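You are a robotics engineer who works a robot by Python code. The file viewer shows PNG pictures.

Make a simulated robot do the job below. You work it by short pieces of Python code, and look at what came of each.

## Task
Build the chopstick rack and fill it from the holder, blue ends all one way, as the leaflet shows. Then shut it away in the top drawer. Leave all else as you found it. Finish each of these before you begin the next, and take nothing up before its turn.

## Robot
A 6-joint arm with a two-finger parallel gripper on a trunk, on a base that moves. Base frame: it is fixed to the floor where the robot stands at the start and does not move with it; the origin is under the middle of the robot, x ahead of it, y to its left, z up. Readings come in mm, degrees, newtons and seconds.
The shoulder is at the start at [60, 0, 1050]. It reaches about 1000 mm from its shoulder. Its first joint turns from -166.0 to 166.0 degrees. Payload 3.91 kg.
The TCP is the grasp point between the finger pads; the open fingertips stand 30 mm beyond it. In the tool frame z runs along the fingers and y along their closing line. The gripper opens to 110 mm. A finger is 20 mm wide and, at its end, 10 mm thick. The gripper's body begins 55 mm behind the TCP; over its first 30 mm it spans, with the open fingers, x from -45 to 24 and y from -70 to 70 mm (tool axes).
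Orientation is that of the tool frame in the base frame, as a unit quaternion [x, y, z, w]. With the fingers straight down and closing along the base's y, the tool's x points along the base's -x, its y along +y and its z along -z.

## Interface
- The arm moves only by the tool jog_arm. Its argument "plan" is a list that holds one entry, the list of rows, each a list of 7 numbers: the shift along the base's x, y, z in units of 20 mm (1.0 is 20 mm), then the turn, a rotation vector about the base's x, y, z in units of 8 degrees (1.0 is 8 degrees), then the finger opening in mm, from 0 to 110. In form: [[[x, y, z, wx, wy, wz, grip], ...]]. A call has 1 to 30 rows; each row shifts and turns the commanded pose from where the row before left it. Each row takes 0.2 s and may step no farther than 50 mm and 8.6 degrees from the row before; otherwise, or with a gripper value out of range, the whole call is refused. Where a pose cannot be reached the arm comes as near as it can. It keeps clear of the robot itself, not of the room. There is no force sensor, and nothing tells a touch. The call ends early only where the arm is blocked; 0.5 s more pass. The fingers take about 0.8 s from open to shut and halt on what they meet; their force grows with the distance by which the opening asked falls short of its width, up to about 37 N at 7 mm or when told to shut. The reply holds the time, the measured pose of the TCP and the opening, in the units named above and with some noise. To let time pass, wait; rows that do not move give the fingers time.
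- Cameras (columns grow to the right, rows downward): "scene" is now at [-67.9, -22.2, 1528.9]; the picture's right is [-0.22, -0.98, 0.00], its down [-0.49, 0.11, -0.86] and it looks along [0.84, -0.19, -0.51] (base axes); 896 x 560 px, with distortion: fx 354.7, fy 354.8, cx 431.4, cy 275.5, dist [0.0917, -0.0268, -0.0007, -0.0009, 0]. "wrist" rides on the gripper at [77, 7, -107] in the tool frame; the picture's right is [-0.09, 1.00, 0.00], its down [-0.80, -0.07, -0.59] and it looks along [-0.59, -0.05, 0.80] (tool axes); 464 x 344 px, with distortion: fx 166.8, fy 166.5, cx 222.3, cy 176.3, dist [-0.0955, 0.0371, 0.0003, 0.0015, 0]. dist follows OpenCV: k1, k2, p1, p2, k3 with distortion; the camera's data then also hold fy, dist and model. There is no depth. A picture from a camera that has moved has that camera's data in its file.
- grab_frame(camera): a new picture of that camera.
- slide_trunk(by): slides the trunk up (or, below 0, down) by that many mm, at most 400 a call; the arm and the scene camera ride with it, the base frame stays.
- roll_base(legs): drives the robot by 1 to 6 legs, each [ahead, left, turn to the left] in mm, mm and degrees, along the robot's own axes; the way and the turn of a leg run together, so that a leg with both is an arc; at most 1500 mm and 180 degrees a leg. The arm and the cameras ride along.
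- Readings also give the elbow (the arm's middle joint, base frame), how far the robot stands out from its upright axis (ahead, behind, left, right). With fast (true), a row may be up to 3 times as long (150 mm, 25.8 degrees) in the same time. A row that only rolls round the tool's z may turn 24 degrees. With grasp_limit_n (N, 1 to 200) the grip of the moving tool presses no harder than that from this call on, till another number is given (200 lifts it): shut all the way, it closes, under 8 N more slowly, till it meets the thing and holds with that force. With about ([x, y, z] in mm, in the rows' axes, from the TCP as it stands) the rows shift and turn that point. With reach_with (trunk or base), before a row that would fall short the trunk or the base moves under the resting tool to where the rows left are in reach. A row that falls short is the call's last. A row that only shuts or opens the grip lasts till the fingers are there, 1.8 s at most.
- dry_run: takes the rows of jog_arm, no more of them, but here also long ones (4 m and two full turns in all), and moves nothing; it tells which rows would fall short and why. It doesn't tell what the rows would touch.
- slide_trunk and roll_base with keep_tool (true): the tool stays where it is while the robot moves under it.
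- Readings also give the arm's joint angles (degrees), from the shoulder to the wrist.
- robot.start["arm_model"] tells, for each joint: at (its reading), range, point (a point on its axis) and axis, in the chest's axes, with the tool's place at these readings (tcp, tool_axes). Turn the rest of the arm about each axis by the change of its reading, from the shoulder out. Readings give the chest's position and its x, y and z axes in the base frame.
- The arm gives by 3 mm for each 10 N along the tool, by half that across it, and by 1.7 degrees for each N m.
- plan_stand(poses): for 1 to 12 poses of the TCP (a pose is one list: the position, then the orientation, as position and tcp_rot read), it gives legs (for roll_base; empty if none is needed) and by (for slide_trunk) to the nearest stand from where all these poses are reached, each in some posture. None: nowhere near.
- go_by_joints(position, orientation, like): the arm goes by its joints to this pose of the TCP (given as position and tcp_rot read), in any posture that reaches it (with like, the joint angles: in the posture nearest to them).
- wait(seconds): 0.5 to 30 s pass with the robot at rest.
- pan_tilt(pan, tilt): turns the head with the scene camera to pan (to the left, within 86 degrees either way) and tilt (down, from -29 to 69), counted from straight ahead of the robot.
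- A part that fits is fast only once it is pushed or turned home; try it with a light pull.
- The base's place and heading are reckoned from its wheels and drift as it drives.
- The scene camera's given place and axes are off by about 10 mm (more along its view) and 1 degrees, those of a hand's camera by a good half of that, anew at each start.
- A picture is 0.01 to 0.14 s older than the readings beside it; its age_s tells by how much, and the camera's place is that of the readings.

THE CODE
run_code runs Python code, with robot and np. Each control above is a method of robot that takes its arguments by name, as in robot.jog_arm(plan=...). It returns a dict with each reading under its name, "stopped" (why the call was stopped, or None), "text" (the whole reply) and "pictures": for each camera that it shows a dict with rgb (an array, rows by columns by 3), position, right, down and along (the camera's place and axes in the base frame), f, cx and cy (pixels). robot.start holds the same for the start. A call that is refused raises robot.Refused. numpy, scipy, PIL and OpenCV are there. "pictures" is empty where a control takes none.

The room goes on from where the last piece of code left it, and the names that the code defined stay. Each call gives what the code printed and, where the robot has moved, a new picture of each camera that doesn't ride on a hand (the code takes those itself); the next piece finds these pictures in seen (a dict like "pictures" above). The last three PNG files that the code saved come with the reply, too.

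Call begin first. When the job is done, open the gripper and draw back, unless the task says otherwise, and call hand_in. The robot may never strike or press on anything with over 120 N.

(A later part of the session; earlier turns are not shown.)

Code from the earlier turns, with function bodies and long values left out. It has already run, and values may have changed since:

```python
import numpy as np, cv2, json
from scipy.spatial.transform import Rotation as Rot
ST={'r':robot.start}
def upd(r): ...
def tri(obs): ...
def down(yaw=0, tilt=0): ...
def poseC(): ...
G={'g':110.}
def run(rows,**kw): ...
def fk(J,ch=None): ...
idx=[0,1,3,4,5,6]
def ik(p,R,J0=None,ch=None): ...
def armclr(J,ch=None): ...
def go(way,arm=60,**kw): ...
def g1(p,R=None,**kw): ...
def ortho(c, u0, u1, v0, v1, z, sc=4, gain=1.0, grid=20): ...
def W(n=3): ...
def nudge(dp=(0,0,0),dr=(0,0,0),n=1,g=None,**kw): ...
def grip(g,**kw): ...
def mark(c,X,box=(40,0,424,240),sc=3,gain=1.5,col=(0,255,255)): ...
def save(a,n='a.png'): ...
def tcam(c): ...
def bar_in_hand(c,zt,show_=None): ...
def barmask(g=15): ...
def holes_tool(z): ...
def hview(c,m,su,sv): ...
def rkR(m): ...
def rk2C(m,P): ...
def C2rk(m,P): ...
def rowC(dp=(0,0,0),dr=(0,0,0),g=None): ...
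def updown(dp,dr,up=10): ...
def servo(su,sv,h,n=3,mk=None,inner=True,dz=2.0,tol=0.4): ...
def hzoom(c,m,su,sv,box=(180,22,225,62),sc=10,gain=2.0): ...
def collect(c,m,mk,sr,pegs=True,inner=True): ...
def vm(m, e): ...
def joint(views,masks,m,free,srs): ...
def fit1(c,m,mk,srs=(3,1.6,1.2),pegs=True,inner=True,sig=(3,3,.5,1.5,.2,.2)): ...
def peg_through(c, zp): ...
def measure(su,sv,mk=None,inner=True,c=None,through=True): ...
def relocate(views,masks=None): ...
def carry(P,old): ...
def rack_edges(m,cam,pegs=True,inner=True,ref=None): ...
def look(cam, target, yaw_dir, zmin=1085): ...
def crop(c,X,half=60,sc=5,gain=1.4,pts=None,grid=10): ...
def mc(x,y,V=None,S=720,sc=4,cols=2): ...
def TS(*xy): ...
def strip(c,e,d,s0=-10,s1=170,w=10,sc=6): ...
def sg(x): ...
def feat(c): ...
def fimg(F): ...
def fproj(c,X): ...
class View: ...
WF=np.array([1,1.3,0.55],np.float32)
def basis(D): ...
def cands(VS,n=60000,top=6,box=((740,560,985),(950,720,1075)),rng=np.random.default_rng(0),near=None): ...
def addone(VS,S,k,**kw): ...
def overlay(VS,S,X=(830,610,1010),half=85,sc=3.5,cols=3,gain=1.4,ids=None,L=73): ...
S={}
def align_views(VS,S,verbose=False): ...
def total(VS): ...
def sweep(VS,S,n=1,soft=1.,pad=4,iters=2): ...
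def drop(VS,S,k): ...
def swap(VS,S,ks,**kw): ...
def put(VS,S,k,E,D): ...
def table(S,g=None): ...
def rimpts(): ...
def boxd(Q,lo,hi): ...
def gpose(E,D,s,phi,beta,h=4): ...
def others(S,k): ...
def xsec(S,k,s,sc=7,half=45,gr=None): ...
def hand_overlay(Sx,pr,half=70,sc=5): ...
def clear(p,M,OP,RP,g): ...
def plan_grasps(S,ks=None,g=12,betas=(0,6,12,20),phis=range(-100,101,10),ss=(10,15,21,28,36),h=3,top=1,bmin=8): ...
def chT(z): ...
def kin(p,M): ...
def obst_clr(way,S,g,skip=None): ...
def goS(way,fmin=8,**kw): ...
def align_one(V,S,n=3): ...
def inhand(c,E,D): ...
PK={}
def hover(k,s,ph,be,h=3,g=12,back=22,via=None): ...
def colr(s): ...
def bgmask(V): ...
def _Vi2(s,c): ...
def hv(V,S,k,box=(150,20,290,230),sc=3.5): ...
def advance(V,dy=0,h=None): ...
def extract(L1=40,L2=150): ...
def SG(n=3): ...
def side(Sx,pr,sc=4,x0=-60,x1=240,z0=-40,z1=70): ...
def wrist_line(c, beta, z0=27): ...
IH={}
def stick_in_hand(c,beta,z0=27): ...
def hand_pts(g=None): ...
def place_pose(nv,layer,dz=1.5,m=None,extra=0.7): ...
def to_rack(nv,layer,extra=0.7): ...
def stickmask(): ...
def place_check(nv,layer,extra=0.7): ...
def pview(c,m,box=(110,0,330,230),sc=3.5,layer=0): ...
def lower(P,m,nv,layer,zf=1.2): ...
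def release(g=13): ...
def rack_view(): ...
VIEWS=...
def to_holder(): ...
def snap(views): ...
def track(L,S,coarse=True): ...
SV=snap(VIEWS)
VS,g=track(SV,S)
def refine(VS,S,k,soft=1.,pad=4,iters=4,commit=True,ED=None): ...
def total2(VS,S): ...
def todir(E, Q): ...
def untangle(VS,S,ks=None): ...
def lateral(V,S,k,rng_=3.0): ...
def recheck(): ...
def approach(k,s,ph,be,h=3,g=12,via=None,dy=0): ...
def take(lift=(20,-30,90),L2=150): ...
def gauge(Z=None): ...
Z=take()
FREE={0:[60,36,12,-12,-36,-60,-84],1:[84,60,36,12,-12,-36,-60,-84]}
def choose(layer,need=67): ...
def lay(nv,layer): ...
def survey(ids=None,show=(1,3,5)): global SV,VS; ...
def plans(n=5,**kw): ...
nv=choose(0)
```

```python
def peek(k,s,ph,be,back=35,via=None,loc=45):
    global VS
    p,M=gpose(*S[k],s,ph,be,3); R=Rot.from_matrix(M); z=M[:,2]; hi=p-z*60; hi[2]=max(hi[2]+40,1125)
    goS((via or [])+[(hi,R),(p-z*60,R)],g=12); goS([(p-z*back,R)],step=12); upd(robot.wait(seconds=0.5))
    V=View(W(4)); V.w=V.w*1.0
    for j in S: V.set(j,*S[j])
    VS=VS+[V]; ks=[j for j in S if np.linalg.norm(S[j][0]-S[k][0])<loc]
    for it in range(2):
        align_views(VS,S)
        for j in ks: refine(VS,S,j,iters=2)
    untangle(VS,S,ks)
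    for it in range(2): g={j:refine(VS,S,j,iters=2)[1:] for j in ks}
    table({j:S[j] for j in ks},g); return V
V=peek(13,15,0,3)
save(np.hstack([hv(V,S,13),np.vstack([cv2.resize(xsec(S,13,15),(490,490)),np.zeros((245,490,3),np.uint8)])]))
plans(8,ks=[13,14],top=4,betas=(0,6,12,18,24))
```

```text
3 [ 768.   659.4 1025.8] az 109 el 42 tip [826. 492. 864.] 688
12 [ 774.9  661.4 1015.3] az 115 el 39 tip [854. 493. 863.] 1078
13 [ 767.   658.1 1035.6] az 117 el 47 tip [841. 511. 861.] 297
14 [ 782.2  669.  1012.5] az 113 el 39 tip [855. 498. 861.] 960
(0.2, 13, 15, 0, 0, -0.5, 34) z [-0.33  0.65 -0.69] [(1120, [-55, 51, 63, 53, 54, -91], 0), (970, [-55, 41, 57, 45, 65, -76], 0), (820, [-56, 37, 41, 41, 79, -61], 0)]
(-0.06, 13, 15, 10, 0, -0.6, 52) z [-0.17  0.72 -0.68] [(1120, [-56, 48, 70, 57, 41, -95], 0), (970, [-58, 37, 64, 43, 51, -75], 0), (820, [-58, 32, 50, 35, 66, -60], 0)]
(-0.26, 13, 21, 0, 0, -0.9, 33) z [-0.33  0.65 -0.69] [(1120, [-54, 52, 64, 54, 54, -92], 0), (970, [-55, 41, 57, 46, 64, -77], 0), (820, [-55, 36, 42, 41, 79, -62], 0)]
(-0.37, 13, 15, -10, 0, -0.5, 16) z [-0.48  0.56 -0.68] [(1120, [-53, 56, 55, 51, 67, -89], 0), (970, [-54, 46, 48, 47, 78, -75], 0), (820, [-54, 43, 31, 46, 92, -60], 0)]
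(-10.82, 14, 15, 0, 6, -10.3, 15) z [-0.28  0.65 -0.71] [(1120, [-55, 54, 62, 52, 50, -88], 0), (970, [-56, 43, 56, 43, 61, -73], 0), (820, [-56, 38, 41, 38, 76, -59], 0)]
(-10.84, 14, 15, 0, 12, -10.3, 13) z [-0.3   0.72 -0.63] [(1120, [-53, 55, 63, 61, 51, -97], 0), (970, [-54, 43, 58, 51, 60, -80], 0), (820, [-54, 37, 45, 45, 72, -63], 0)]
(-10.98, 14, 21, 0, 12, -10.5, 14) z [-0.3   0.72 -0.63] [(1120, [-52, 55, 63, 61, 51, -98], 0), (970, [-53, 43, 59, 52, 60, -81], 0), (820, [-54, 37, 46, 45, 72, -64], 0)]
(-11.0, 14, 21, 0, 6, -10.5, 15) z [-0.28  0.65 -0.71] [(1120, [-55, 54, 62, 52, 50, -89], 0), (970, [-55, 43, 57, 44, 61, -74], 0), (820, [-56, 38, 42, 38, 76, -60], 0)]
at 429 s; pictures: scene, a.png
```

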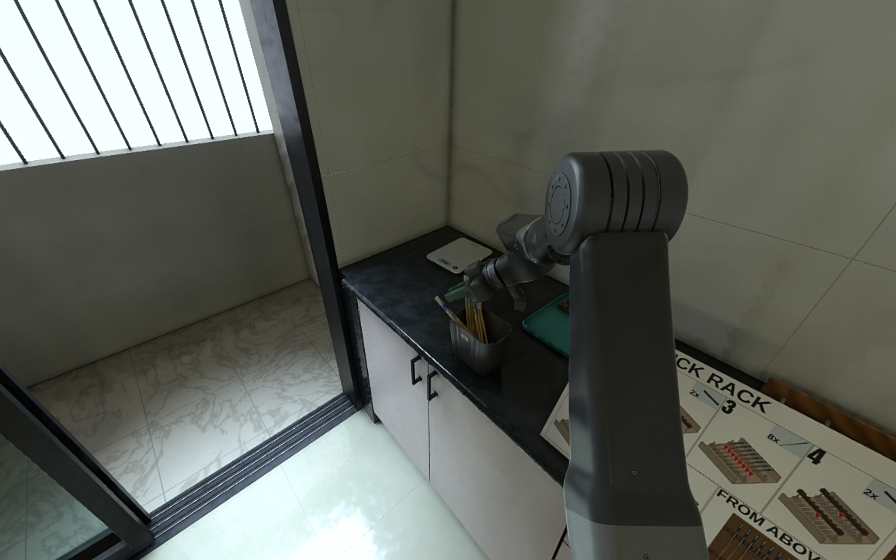

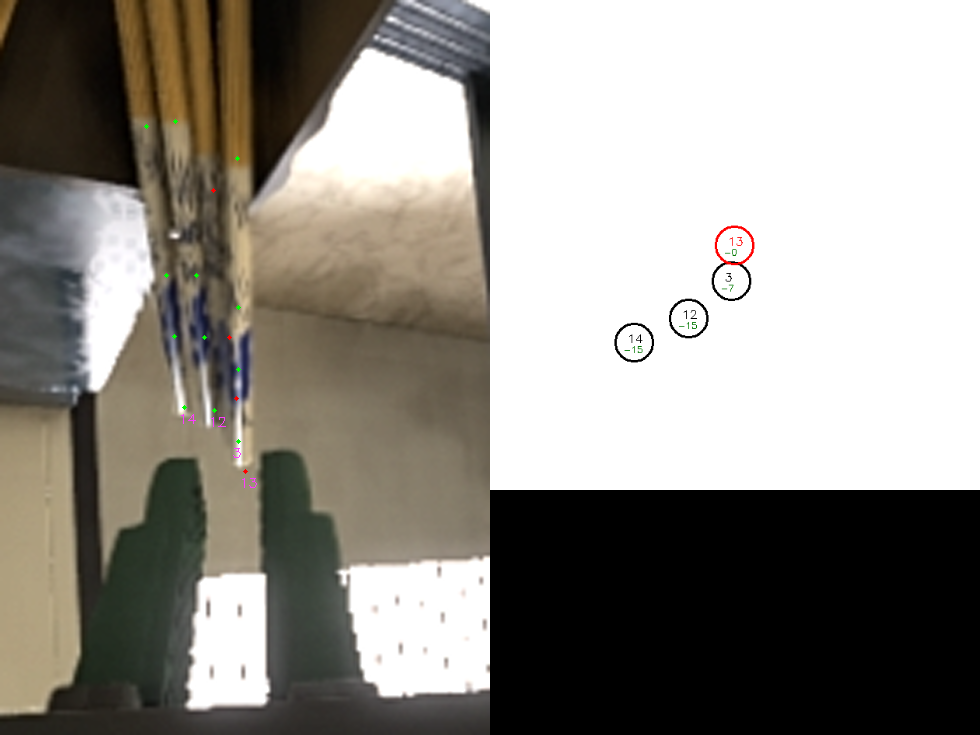

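```python
def dirae(az,el): a,e=np.radians([az,el]); return -np.array([np.cos(a)*np.cos(e),np.sin(a)*np.cos(e),np.sin(e)])
keep=dict(S); t=total2(VS,S)
put(VS,S,13,(768.5,657,1034),dirae(107,46)); put(VS,S,3,(767.5,660,1026),dirae(114,42))
for it in range(5): g={j:refine(VS,S,j,iters=2)[1:] for j in (13,3,12,14)}
table({j:S[j] for j in (13,3,12,14)},g); print('gain vs crossed',t-total2(VS,S))
o=overlay([VS[i] for i in(1,2,3)],{j:S[j] for j in (13,3,12,14)},X=(780,645,1015),half=35,sc=7)
a=hv(VS[-1],S,13,box=(170,30,250,170),sc=3.5); save(np.hstack([o,a]))
```

```text
3 [ 766.7  659.  1024.6] az 117 el 43 tip [845. 503. 860.] 247
12 [ 774.9  661.5 1015.4] az 115 el 39 tip [854. 494. 863.] 1011
13 [ 768.   658.5 1032.7] az 109 el 45 tip [824. 499. 862.] 724
14 [ 782.2  669.  1012.5] az 113 el 39 tip [855. 498. 861.] 955
gain vs crossed -13.290876183769797
at 429 s; pictures: a.png
```

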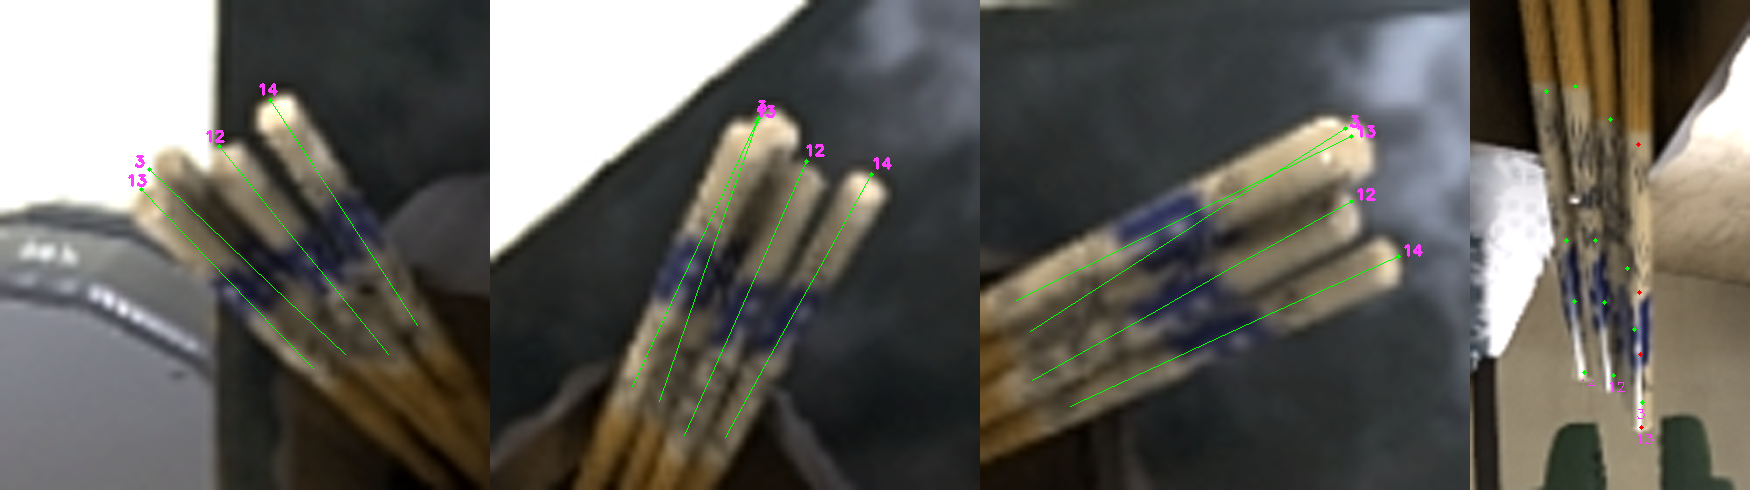

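```python
def clicks(vis,X,half,sc,cols=3):
    S_=int(2*half*sc); org=[crop(VS[i].c,X,half,sc)[1] for i in vis]
    def f(*xy):
        obs=[]
        for x,y in xy:
            j=int(y//S_)*cols+int(x//S_); obs.append((VS[vis[j]].c,(org[j][0]+(x%S_+.5)/sc-.5,org[j][1]+(y%S_+.5)/sc-.5)))
        Xx,e=tri(obs); print(Xx.round(1),e); return Xx
    return f
f=clicks((1,2,3),(780,645,1015),35,7)
e13=f((147,203),(744,135),(1330,136)); e3=f((172,163),(778,128),(1356,150)); f((278,112),(862,190),(1383,258)); f((233,160),(806,180),(1345,218))
save(overlay(VS[:6],{},X=(772,655,1025),half=25,sc=8))
```

```text
[ 768.1  656.  1030.9] [0.3, 0.1, 0.4]
[ 769.6  660.5 1023.9] [0.6, 0.2, 0.4]
[ 783.   666.9 1010.7] [0.2, 0.5, 0.6]
[ 777.3  660.2 1017. ] [0.4, 0.2, 0.5]
at 429 s; pictures: a.png
```

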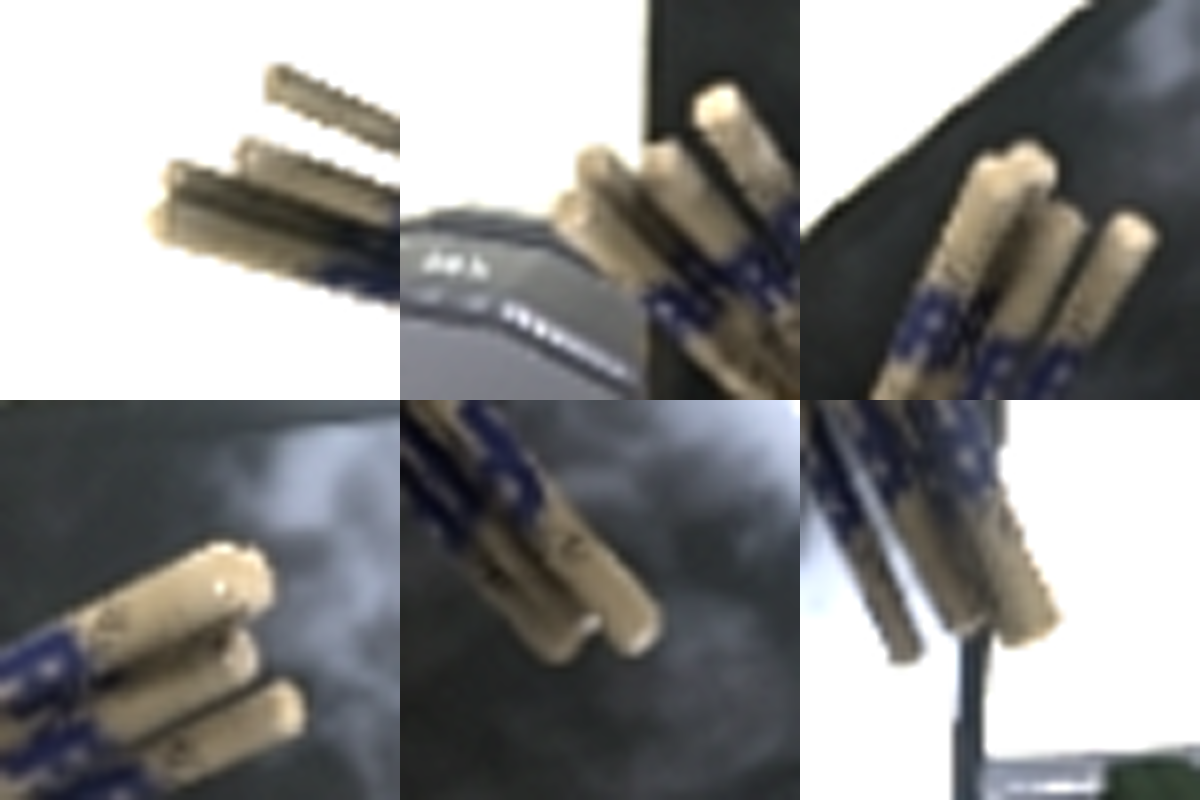

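```python
put(VS,S,3,(768.8,662.4,1025.7),dirae(114,43)); put(VS,S,13,(767.7,658.2,1032.7),dirae(108.5,45.5))
plans(8,ks=[13],top=8,betas=(0,6,12,18,24))
E,D=S[13]; OP=others(S,13); RP=rimpts()
for ph in (0,15,30):
  print(ph,[(s,be,np.round(clear(*gpose(E,D,s,ph,be,3),OP,RP,12),1).tolist()) for s in(15,28) for be in(6,14)])
```

```text
(1.65, 13, 15, 20, 0, 1.0, 50) z [ 0.11  0.74 -0.66] [(1120, [-62, 45, 79, 58, 18, -89], 0), (970, [-64, 32, 75, 29, 28, -56], 0), (820, [-65, 26, 61, 18, 47, -43], 0)]
(1.61, 13, 28, 30, 0, 1.2, 41) z [ 0.28  0.74 -0.61] [(1120, [-69, 46, 92, -6, -12, -21], 0), (970, [-69, 32, 84, 6, 11, -33], 0), (820, [-69, 24, 71, 2, 33, -29], 0)]
(1.61, 13, 21, 30, 0, 1.2, 45) z [ 0.28  0.74 -0.61] [(1120, [-69, 46, 92, -5, -10, -22], 0), (970, [-69, 32, 84, 4, 12, -31], 0), (820, [-69, 24, 70, 2, 34, -28], 0)]
(1.61, 13, 15, 30, 0, 1.2, 49) z [ 0.28  0.74 -0.61] [(1120, [-69, 46, 91, -4, -9, -23], 0), (970, [-69, 32, 83, 3, 13, -29], 0), (820, [-69, 24, 69, 1, 34, -28], 0)]
(1.6, 13, 36, 30, 0, 1.2, 36) z [ 0.28  0.74 -0.61] [(1120, [-68, 47, 93, -7, -13, -20], 0), (970, [-68, 31, 85, 8, 11, -36], 0), (820, [-68, 23, 72, 3, 32, -30], 0)]
(1.55, 13, 21, 20, 0, 0.9, 45) z [ 0.11  0.74 -0.66] [(1120, [-61, 45, 79, 60, 18, -91], 0), (970, [-64, 32, 75, 30, 28, -58], 0), (820, [-65, 26, 62, 18, 46, -43], 0)]
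(1.43, 13, 28, 20, 0, 0.8, 41) z [ 0.11  0.74 -0.66] [(1120, [-61, 45, 79, 62, 18, -94], 0), (970, [-64, 32, 76, 31, 28, -59], 0), (820, [-64, 26, 63, 19, 45, -44], 0)]
(1.39, 13, 15, 10, 0, 0.7, 54) z [-0.06  0.72 -0.69] [(1120, [-59, 46, 74, 55, 32, -87], 0), (970, [-60, 35, 68, 38, 43, -65], 0), (820, [-61, 29, 54, 28, 59, -50], 0)]
0 [(15, 6, [-0.9, 37.8, 39.3]), (15, 14, [-2.2, 38.1, 16.2]), (28, 6, [-1.4, 25.6, 30.5]), (28, 14, [-2.6, 25.7, 8.0])]
15 [(15, 6, [-0.1, 37.7, 34.9]), (15, 14, [-1.4, 38.0, 12.3]), (28, 6, [-0.4, 25.5, 27.0]), (28, 14, [-1.6, 25.6, 5.8])]
30 [(15, 6, [0.1, 37.4, 32.6]), (15, 14, [-1.1, 37.7, 10.2]), (28, 6, [0.2, 25.0, 24.7]), (28, 14, [-1.1, 25.2, 4.0])]
at 429 s; pictures: none, as the robot has not moved
```

```python
def clear(p,M,OP,RP,g):
    Q=(OP-p)@M; Qr=(RP-p)@M; w=g/2+10
    if len(Q):
        Qa=np.c_[Q[:,0],np.abs(Q[:,1]),Q[:,2]]; f=min(boxd(Qa,(-10,3.2,5),(10,w,30)).min(),boxd(Q,(-10,-w-8,-55),(10,w+8,9)).min(),boxd(Q,(-10,-w,-55),(10,w,26)).min())-3.5
    else: f=99
    fr=min(boxd(Qr,(-10,-w,5),(10,w,30)).min(),boxd(Qr,(-10,-w-8,-55),(10,w+8,9)).min())
    A=np.vstack([Q,Qr])
    b=min(boxd(A,(-45,-66,-85),(24,66,-55)).min(),boxd(A,(-48,-66,-260),(40,66,-85)).min(),np.linalg.norm(A-[84,8,-116],axis=1).min()-25)-2
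    return f,fr,b
def hover(k,s,ph,be,h=3,g=12,back=22,via=None):
    p,M=gpose(*S[k],s,ph,be,h); R=Rot.from_matrix(M); z=M[:,2]; PK.update(k=k,s=s,ph=ph,be=be,h=h,p=p,R=R,back=back)
    p0,R0_=poseC(); hi=p-z*60; hi[2]=max(hi[2]+40,1125)
    near=np.linalg.norm(p0-(p-z*40))<35 and (R*R0_.inv()).magnitude()<0.6
    way=[(p-z*45,R)] if near else (via or [])+[(hi,R),(p-z*55,R)]
    print('clear',np.round(clear(p,M,others(S,k),rimpts(),g),1))
    goS(way,g=g); goS([(p-z*back,R)],step=8,fmin=4); upd(robot.wait(seconds=0.5))
    return recheck()
def advance(V,dy=0,h=None):
    ih=inhand(V.c,*S[PK['k']]); h=PK['h'] if h is None else h; R=V.c['tcp'][1]; ey=ih['y']-0.25+dy; ey=0 if abs(ey)<0.7 else ey*0.6
    d=R.apply([0,ey,ih['z']-(30-h)]); lat=R.apply([0,ey,0])
    n=max(2,int(np.linalg.norm(d)/4)); rows=[rowC(lat+(d-lat)/n)]+[rowC((d-lat)/n)]*(n-1); run(rows); upd(robot.wait(seconds=0.5))
    return recheck()
V2=approach(13,26,10,8,h=3.2)
```

```text
clear [-1.1 27.4 24.4]
lat 0.82 {'s': 27.0, 'y': 0.24, 'z': 42.1, 'yaw': 0.4, 'beta': -7.9} J [-53.2, 46.5, 0.0, 77.3, 74.2, 35.8, -109.1]
lat 0.77 {'s': 25.2, 'y': -0.33, 'z': 28.0, 'yaw': 0.4, 'beta': -8.0} J [-54.1, 48.1, 0.0, 75.9, 74.6, 35.1, -109.0]
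at 434 s; pictures: scene, a.png
```

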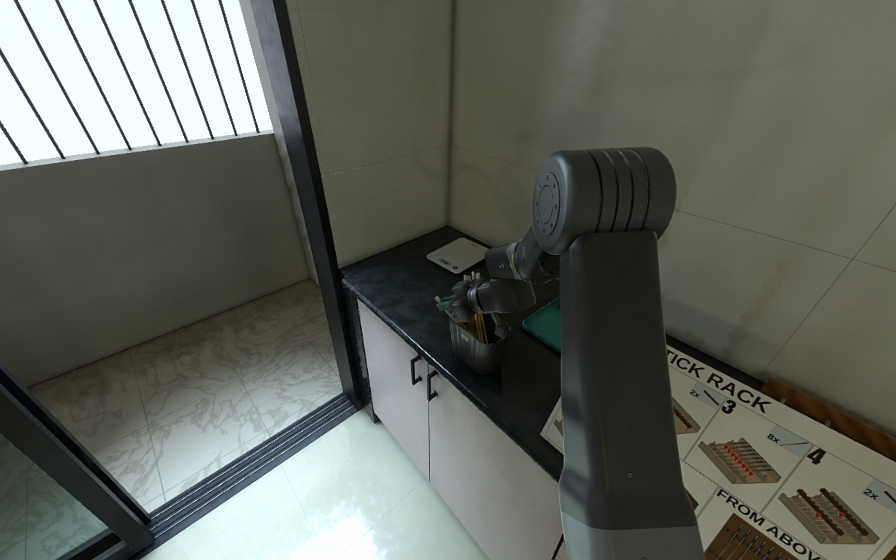

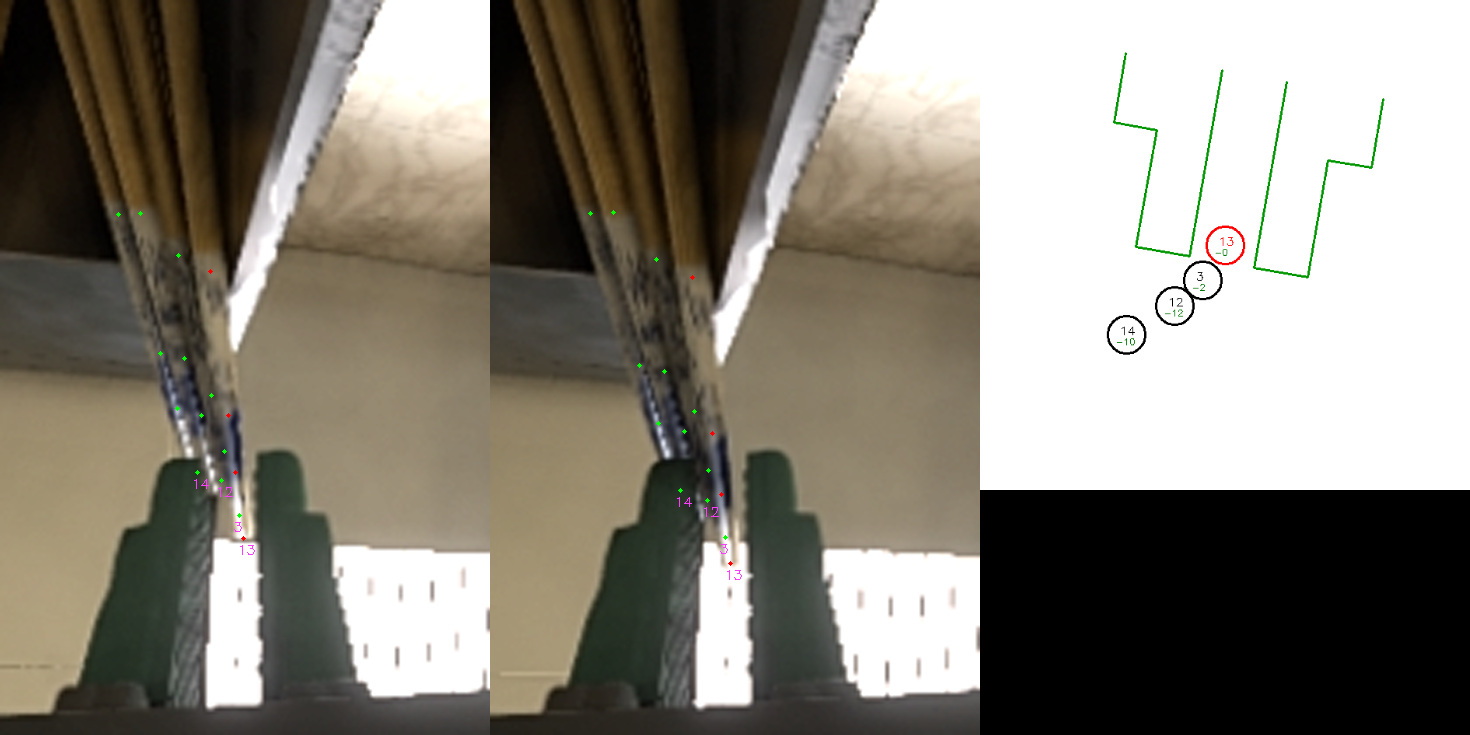

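```python
def deeper(d):
    R=poseC()[1]; nudge(R.apply([0,0,d]),n=2); upd(robot.wait(seconds=0.5)); print({k:float(v) for k,v in inhand(W(1),*S[PK['k']]).items()})
deeper(1.6); Z=take(); gauge(Z); choose(0)
```

```text
{'s': 25.3, 'y': -0.58, 'z': 25.7, 'yaw': 0.5, 'beta': -8.0}
grip 5.3
(array([232., 124., 452., 177.]), np.float64(0.0))
grip 5.3
grip 5.3
side fit (score,z,beta) [ 7.9 28.5 -5.5] planned -8
{'s': 24.8, 'psi': 0.16, 'beta': -6.75, 'z': 26.8, 'warm': 0.3, 'bg': -0.01, 'held': 1.0} grip 5.3
arm room {60: 84, 36: 83, -12: 78, -36: 74, -60: 70, -84: 63}
at 443 s; pictures: scene, a.png
```

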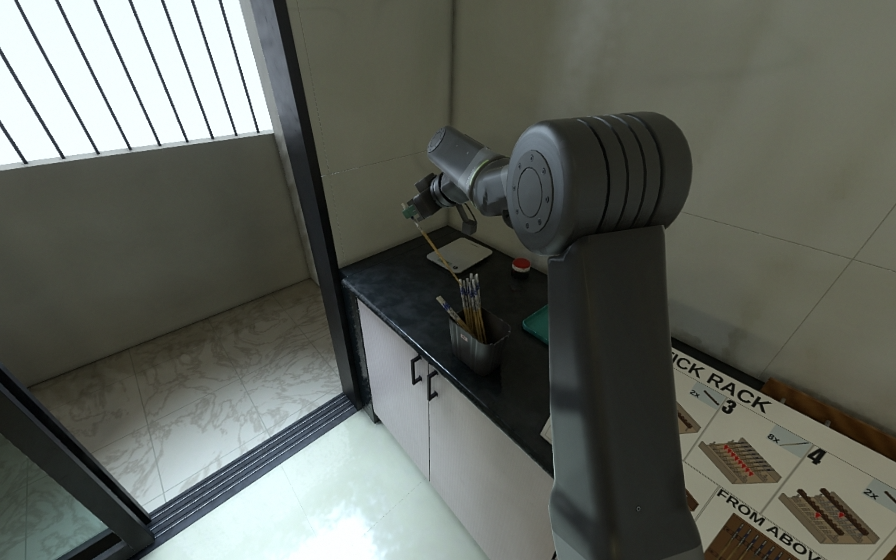

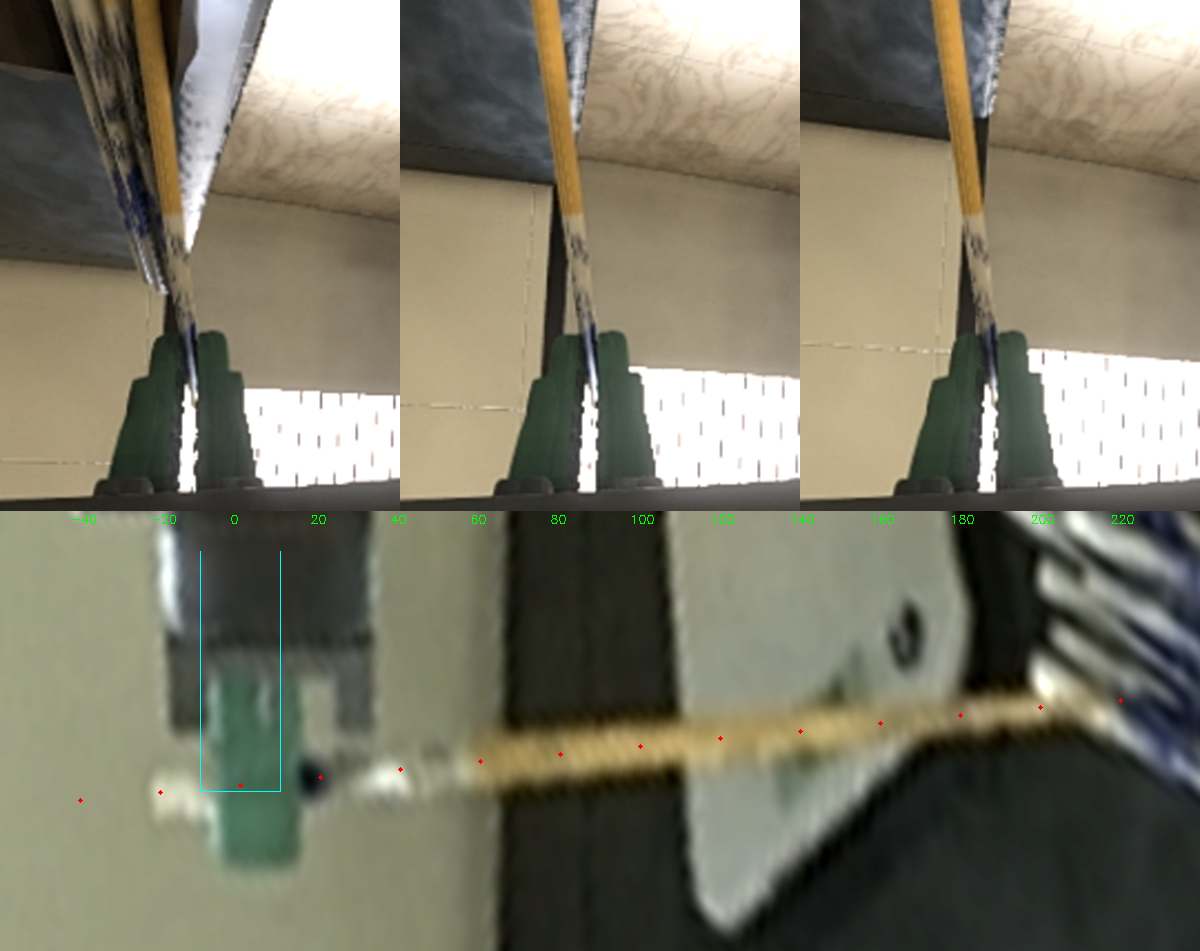

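```python
def lay(nv,layer,extra=0.7):
    S.pop(PK['k'],None); zf=max(1.2,120*np.tan(np.radians(extra))-1.0)
    J,e=ik(*place_pose(nv,layer,extra=extra),[5,70,0,40,0,60,0]); print('room',round(armclr(J)))
    assert armclr(J)>64
    c,m,P=to_rack(nv,layer,extra)
    if np.abs(P[1:,1]-nv).max()>4.5 or abs(P[0,0]-120)>5: save(pview(c,m,layer=layer)); raise Exception('off at hover')
    c,m,P=lower(P,m,nv,layer,zf); Z=[pview(c,m,sc=2.5,layer=layer)]
    if np.abs(P[1:,1]-nv).max()>2.8: save(Z[0]); raise Exception('off when down')
    c=release(); Z.append(pview(c,m,sc=2.5,layer=layer)); FREE[layer].remove(nv)
    c=rack_view(); o=ortho(c,1000,1275,-200,70,873+21*layer,575/275+1e-4,1.7); save(np.hstack([Z[1],o[:575]]),'b.png'); return c
c=lay(-84,0,extra=2.2); survey()
```

```text
room 70
ERR [-0.4 -0.7 -4.4] 0.5
rack [1134.2  -65.4   -0.4  856.3   -0.1   -0. ] end u 120.1 dv far/near [-1.5 -0.8] z far/near [21.2 17.3]
rack [1134.3  -66.1   -0.4  856.7   -0.1   -0. ] end u 121.3 dv far/near [-0.8 -0.3] z far/near [6.1 2.1]
moved {0: 5.5, 2: 4.6, 3: 5.5, 4: 2.3, 5: 6.4, 7: 15.9, 8: 7.0, 9: 5.2, 10: 15.9, 11: 6.6, 12: 6.4, 14: 6.0, 15: 5.4}
gain {0: 699, 2: 735, 3: 933, 4: 1273, 5: 136, 7: 845, 8: 441, 9: 529, 10: -4, 11: 22, 12: 840, 14: 799, 15: 108}
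0 [ 883.7  640.6 1041.2] az 65 el 49 tip [817. 497. 861.] 701
2 [ 886.   663.4 1031.8] az 55 el 45 tip [788. 524. 862.] 739
3 [ 773.8  663.6 1024. ] az 113 el 43 tip [842. 500. 862.] 933
4 [ 880.6  650.4 1028.5] az 60 el 44 tip [794. 501. 862.] 1271
5 [ 897.7  641.5 1052.7] az 51 el 54 tip [810. 533. 858.] 132
7 [ 878.1  670.5 1023. ] az 51 el 41 tip [764. 531. 865.] 845
8 [ 897.1  660.8 1042.9] az 50 el 49 tip [796. 541. 861.] 439
9 [ 886.3  643.5 1033.5] az 59 el 45 tip [799. 499. 863.] 529
10 [ 901.5  652.6 1034.9] az 62 el 48 tip [825. 511. 857.] 2
11 [ 901.5  648.9 1041.8] az 56 el 50 tip [813. 520. 859.] 28
12 [ 780.2  664.6 1017.4] az 113 el 40 tip [852. 495. 863.] 841
14 [ 787.3  670.3 1015.3] az 111 el 40 tip [854. 498. 863.] 799
15 [ 900.1  644.8 1046.3] az 58 el 51 tip [819. 516. 861.] 110
(1.52, 7, 15, 80, 0, 3.4, 12) z [ 0.83 -0.54 -0.13] [(1120, [-76, 90, 22, -76, 104, 67], 0), (970, [-76, 79, 22, -79, 106, 56], 0), (820, [-75, 77, 2, -86, 107, 33], 6)]
(0.9, 3, 15, 60, 0, 1.2, 56) z [ 0.67  0.64 -0.37] [(1120, [-76, 51, 84, 58, -35, -83], 0), (970, [-67, 37, 96, -131, 28, 100], 0), (820, [-72, 26, 87, -88, 26, 56], 0)]
(-1.75, 0, 21, 30, 0, -1.9, 30) z [ 0.73  0.38 -0.57] [(1120, [-63, 52, 88, -108, 29, 108], 0), (970, [-67, 39, 82, -73, 32, 71], 0), (820, [-69, 33, 65, -48, 46, 40], 0)]
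(-3.26, 5, 15, -40, 0, -3.1, 36) z [-0.11  0.89 -0.45] [(1120, [-42, 55, 63, 78, 49, -79], 0), (970, [-44, 43, 58, 65, 53, -59], 0), (820, [-45, 37, 45, 54, 62, -39], 0)]
(-5.88, 15, 36, -80, 6, -4.6, 47) z [-0.72  0.69 -0.03] [(1120, [-37, 80, 28, 85, 99, -70], 0), (970, [-36, 67, 29, 87, 100, -58], 0), (820, [-36, 60, 20, 90, 101, -42], 0)]
at 477 s; pictures: scene, b.png, a.png
```

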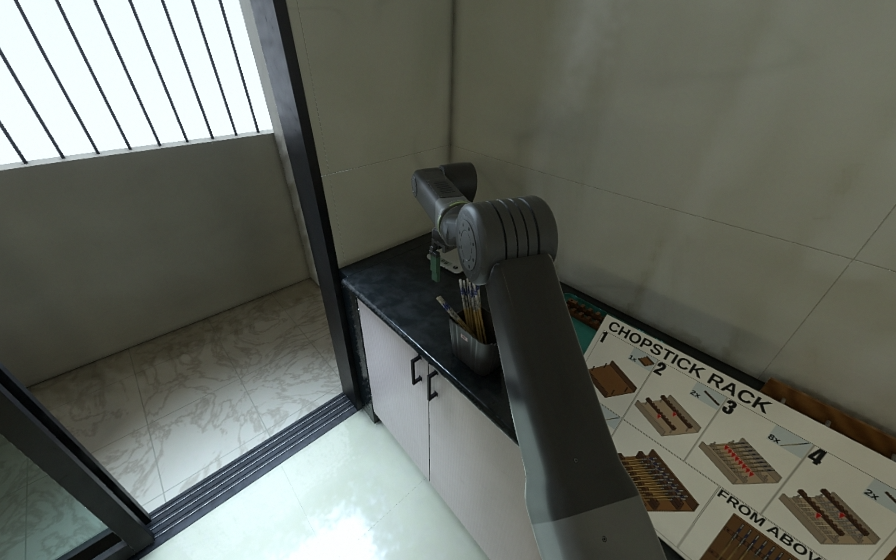

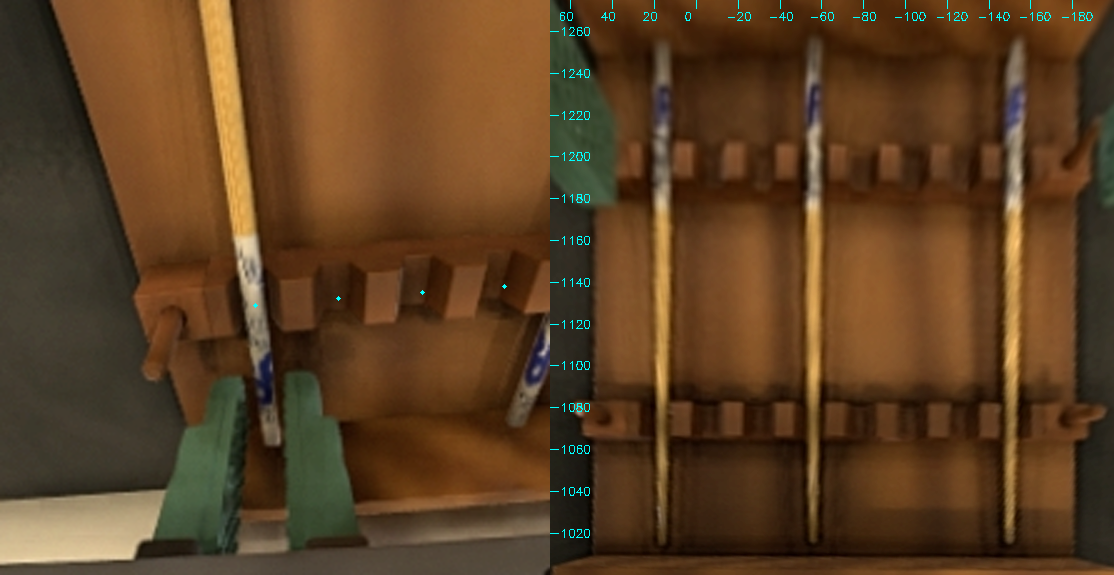

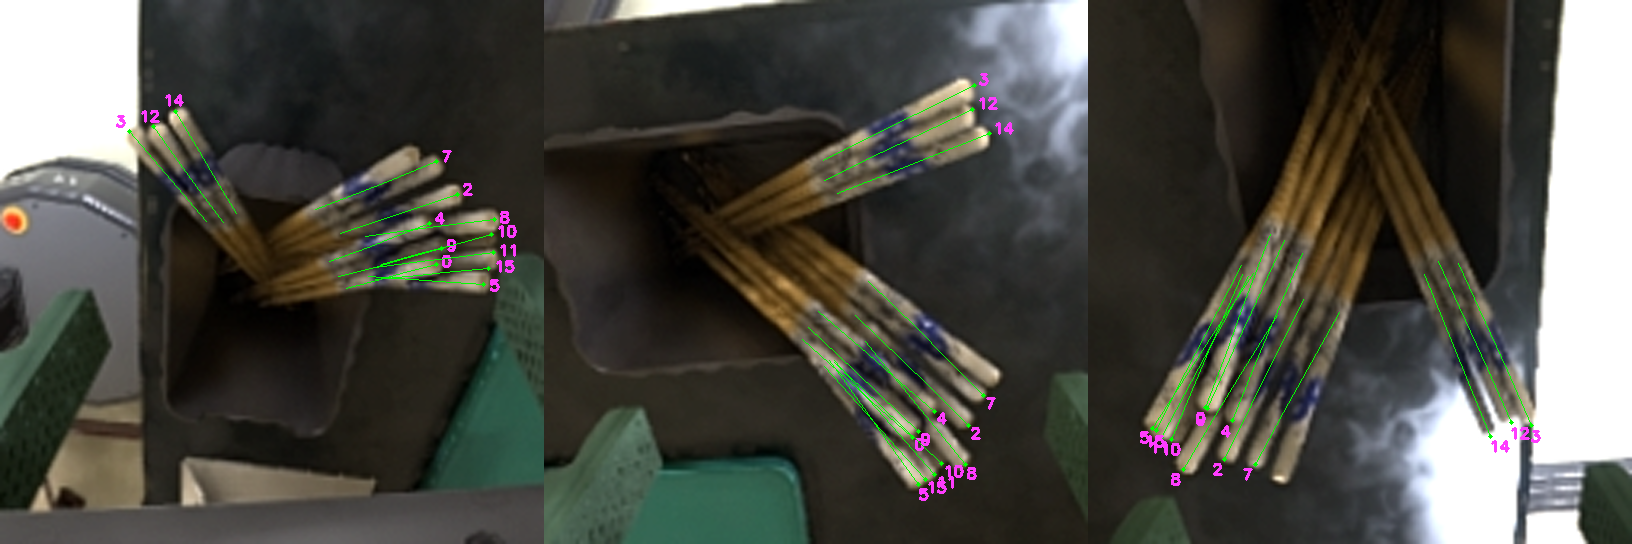

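```python
def mend(VS,S,thr=60,n=2):
    g=sweep(VS,S,1)
    for it in range(n):
        k=min(g,key=lambda j:g[j][0])
        if g[k][0]>thr: break
        t=total2(VS,S); keep=dict(S); drop(VS,S,k); sweep(VS,S,1); addone(VS,S,k,top=4,n=40000); g2=sweep(VS,S,3); t2=total2(VS,S); print('re-seeded',k,round(t-t2))
        if t2>t:
            for j in keep: put(VS,S,j,*keep[j])
            break
        g=g2
    return g
def survey(show=(1,3,5),home=True):
    global SV,VS
    if home: to_holder()
    SV=snap(VIEWS); VS,g=track(SV,S); mend(VS,S); untangle(VS,S); g=sweep(VS,S,2); table(S,g)
    save(overlay([VS[i] for i in show],S,sc=3.2)); plans()
mend(VS,S); untangle(VS,S); g=sweep(VS,S,2); table(S,g)
save(overlay([VS[i] for i in (0,3,5)],S,sc=3.2)); plans(6)
save(np.hstack([cv2.resize(xsec(S,12,15),(420,420)),cv2.resize(xsec(S,9,10),(420,420))]),'b.png')
```

```text
re-seeded 10 1272
0 [ 883.6  640.6 1041.3] az 65 el 49 tip [817. 497. 861.] 692
2 [ 886.   663.5 1031.9] az 55 el 45 tip [789. 524. 862.] 718
3 [ 773.8  663.6 1024. ] az 113 el 43 tip [842. 500. 862.] 932
4 [ 880.6  650.4 1028.5] az 60 el 44 tip [794. 501. 862.] 1270
5 [ 898.1  641.4 1052.2] az 51 el 54 tip [809. 532. 858.] 188
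7 [ 878.1  670.2 1024.2] az 58 el 42 tip [785. 520. 862.] 759
8 [ 897.1  660.7 1043.5] az 50 el 50 tip [797. 543. 860.] 465
9 [ 886.2  643.4 1033.5] az 59 el 45 tip [798. 499. 863.] 507
10 [ 867.8  674.1 1031.2] az 61 el 45 tip [786. 526. 862.] 1264
11 [ 901.1  650.7 1040. ] az 58 el 49 tip [817. 517. 860.] 104
12 [ 780.2  664.6 1017.4] az 113 el 40 tip [852. 495. 863.] 840
14 [ 787.3  670.3 1015.3] az 111 el 39 tip [854. 498. 863.] 802
15 [ 900.7  645.9 1045.4] az 58 el 50 tip [818. 514. 863.] 165
(2.66, 10, 15, 40, 0, 3.9, 8) z [ 0.82  0.16 -0.54] [(1120, [-72, 59, 74, -81, 48, 88], 0), (970, [-74, 48, 68, -67, 54, 67], 0), (820, [-75, 43, 52, -56, 65, 46], 0)]
(0.9, 3, 15, 60, 0, 1.2, 56) z [ 0.67  0.64 -0.37] [(1120, [-76, 51, 84, 58, -35, -83], 0), (970, [-67, 37, 96, -131, 28, 100], 0), (820, [-72, 26, 87, -88, 26, 56], 0)]
(-1.36, 0, 21, 30, 0, -1.5, 30) z [ 0.73  0.38 -0.57] [(1120, [-63, 52, 88, -108, 29, 108], 0), (970, [-67, 39, 82, -73, 32, 71], 0), (820, [-69, 33, 65, -48, 46, 40], 0)]
(-2.56, 5, 15, -40, 0, -2.4, 36) z [-0.11  0.89 -0.45] [(1120, [-43, 55, 63, 77, 49, -79], 0), (970, [-44, 43, 58, 65, 53, -58], 0), (820, [-45, 37, 45, 54, 62, -38], 0)]
(-6.21, 12, 28, 10, 6, -6.5, 30) z [-0.12  0.72 -0.68] [(1120, [-55, 50, 71, 58, 37, -97], 0), (970, [-57, 38, 66, 44, 47, -76], 0), (820, [-57, 32, 53, 34, 62, -60], 0)]
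(-6.29, 15, 36, -80, 6, -4.9, 47) z [-0.73  0.69 -0.03] [(1120, [-37, 80, 28, 85, 99, -68], 0), (970, [-37, 68, 29, 87, 100, -57], 0), (820, [-36, 60, 20, 90, 101, -40], 0)]
at 477 s; pictures: a.png, b.png
```

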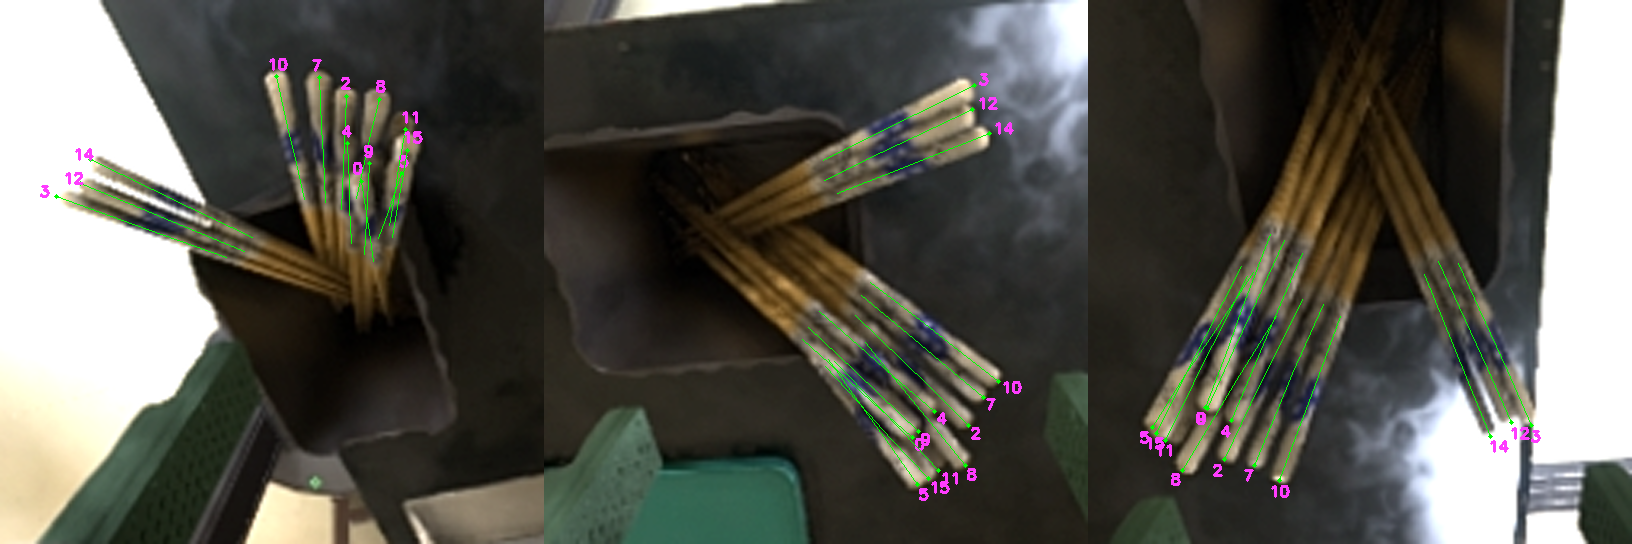

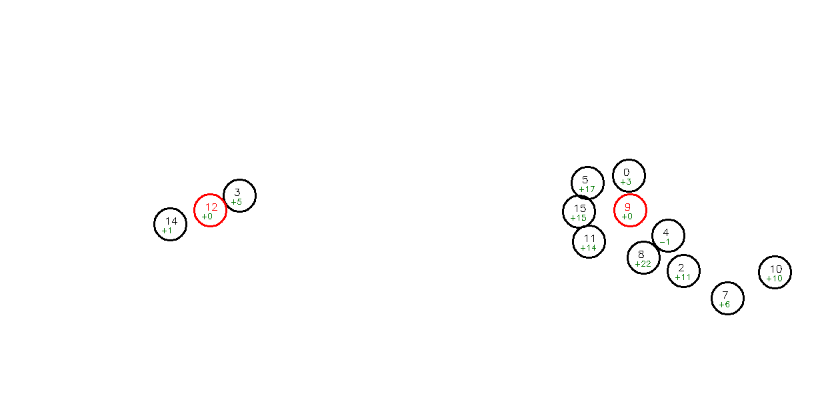

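```python
def iks(p,R,ch=None):
    out=[]
    for J0 in([-60,45,0,80,-100,40,90],[-55,45,0,75,70,40,-90],[-60,45,0,75,0,50,0]):
        J,e=ik(np.array(p,float),R,J0,ch)
        if e<0.5 and J[5]>0 and not any(np.abs(J-j).max()<3 for j in out): out.append(J)
    return out
def jline(p0,p1,R,J,n=8,ch=None):
    L=[]
    for t in np.linspace(0,1,n): J,e=ik(np.array(p0)+(np.array(p1)-p0)*t,R,J,ch); L.append(np.r_[J[idx],e])
    return np.array(L)
def kin2(k,s,ph,be,zs=(1122,1000,880)):
    E,D=S[k]; p,M=gpose(E,D,s,ph,be,3); R=Rot.from_matrix(M); print((k,s,ph,be),'clear',np.round(clear(p,M,others(S,k),rimpts(),12),1))
    for z in zs:
        for J in iks(p,R,chT(z)):
            A=np.vstack([jline(p,p-M[:,2]*60+[0,0,40],R,J,4,chT(z)),jline(p,p-D*190,R,J,6,chT(z))])
            print('  trunk',z,J[idx].round(0),'J4',A[:,3].min().round(0),A[:,3].max().round(0),'minJ5',A[:,4].min().round(0),'J6',A[:,5].min().round(0),A[:,5].max().round(0),'err',A[:,6].max().round(1))
kin2(3,18,60,4); kin2(3,18,45,4); kin2(3,18,75,4); kin2(10,15,30,3); kin2(10,15,20,3)
```

```text
(3, 18, 60, 4) clear [ 0.6 27.8 45.3]
  trunk 1122 [ -64.   54.   97. -158.   44.  127.] J4 -158.0 -120.0 minJ5 33.0 J6 92.0 127.0 err 0.0
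  trunk 1000 [ -64.   40.   97. -149.   32.  116.] J4 -149.0 -95.0 minJ5 28.0 J6 65.0 116.0 err 0.0
  trunk 880 [ -66.   29.   93. -125.   22.   91.] J4 -125.0 -68.0 minJ5 22.0 J6 34.0 91.0 err 0.0
(3, 18, 45, 4) clear [-0.6 28.1 30.7]
  trunk 880 [ -63.   27.   91. -105.    3.   70.] J4 -105.0 -32.0 minJ5 3.0 J6 1.0 70.0 err 0.0
(3, 18, 75, 4) clear [ 0.3 27.6 61.5]
  trunk 1122 [ -70.   60.   96. -142.   62.  120.] J4 -142.0 -117.0 minJ5 51.0 J6 91.0 120.0 err 0.0
  trunk 1000 [ -70.   46.   97. -136.   53.  109.] J4 -136.0 -105.0 minJ5 47.0 J6 74.0 109.0 err 0.0
  trunk 880 [ -72.   34.   94. -124.   44.   93.] J4 -124.0 -90.0 minJ5 43.0 J6 53.0 93.0 err 0.0
(10, 15, 30, 3) clear [ 2.1 43.2 12.1]
  trunk 1122 [-68.  56.  81. -93.  35.  97.] J4 -93.0 -52.0 minJ5 35.0 J6 46.0 97.0 err 0.0
  trunk 1000 [-71.  46.  76. -72.  38.  74.] J4 -72.0 -42.0 minJ5 38.0 J6 29.0 74.0 err 0.0
  trunk 880 [-72.  40.  65. -56.  47.  52.] J4 -56.0 -39.0 minJ5 47.0 J6 18.0 52.0 err 25.5
(10, 15, 20, 3) clear [-0.  42.2 21.6]
  trunk 1122 [ -64.   53.   84. -101.   22.  103.] J4 -101.0 -40.0 minJ5 22.0 J6 37.0 103.0 err 0.0
  trunk 1000 [-68.  43.  78. -66.  27.  66.] J4 -66.0 -31.0 minJ5 27.0 J6 22.0 66.0 err 0.0
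  trunk 880 [-70.  37.  66. -43.  40.  41.] J4 -43.0 -27.0 minJ5 40.0 J6 13.0 41.0 err 21.1
at 477 s; pictures: none, as the robot has not moved
```

```python
def jway(Jt,n=None,J0=None):
    J0=np.array(ST['r']['joint angles'] if J0 is None else J0,float); n=n or int(np.abs(Jt-J0).max()/6)+1; way=[]
    for t in np.arange(1,n+1)/n:
        k=fk(J0+(Jt-J0)*t); way.append((k['p'],Rot.from_matrix(k['R'])))
    return way
def lowest(way):
    return min((R.apply(hand_pts())+p)[:,2].min() for p,R in way)
def goJ(p,R,Jg,g=None,zmin=1075):
    Jt,e=ik(np.array(p,float),R,Jg); assert e<0.5,(Jt,e)
    way=jway(Jt); print('goJ',Jt[idx].round(0),'lowest',round(lowest(way)),'clr',obst_clr(way,S,max(G['g'],g or 0),skip=PK['k'] if IH.get('held') else None))
    assert lowest(way)>zmin
    r=go(way,g=g); J=np.array(ST['r']['joint angles'])
    if np.abs(J-Jt).max()>8: raise Exception(f'other posture {J}')
def pre_hover(k,s,ph,be,Jg):
    p,M=gpose(*S[k],s,ph,be,3); R=Rot.from_matrix(M); hi=p-M[:,2]*60; hi[2]=1190
    goJ(hi,R,Jg,g=12)
g1((760,560,1220),down(20),g=12)
pre_hover(3,18,65,4,[-65,45,0,90,-140,50,120])
V2=approach(3,18,65,4,h=3.5)
```

```text
goJ [ -70.   32.  106. -137.   39.  108.] lowest 1121 clr [99. 99. 99.]
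clear [ 0.6 27.7 51.1]
lat 3.0 {'s': 15.8, 'y': -1.58, 'z': 41.6, 'yaw': -0.3, 'beta': -3.9} J [-67.0, 54.7, 0.0, 99.5, -150.4, 51.8, 123.5]
lat 3.0 {'s': 15.9, 'y': -1.48, 'z': 27.0, 'yaw': -0.3, 'beta': -3.9} J [-66.1, 55.8, 0.0, 97.1, -151.0, 50.6, 123.2]
at 491 s; pictures: scene, a.png
```

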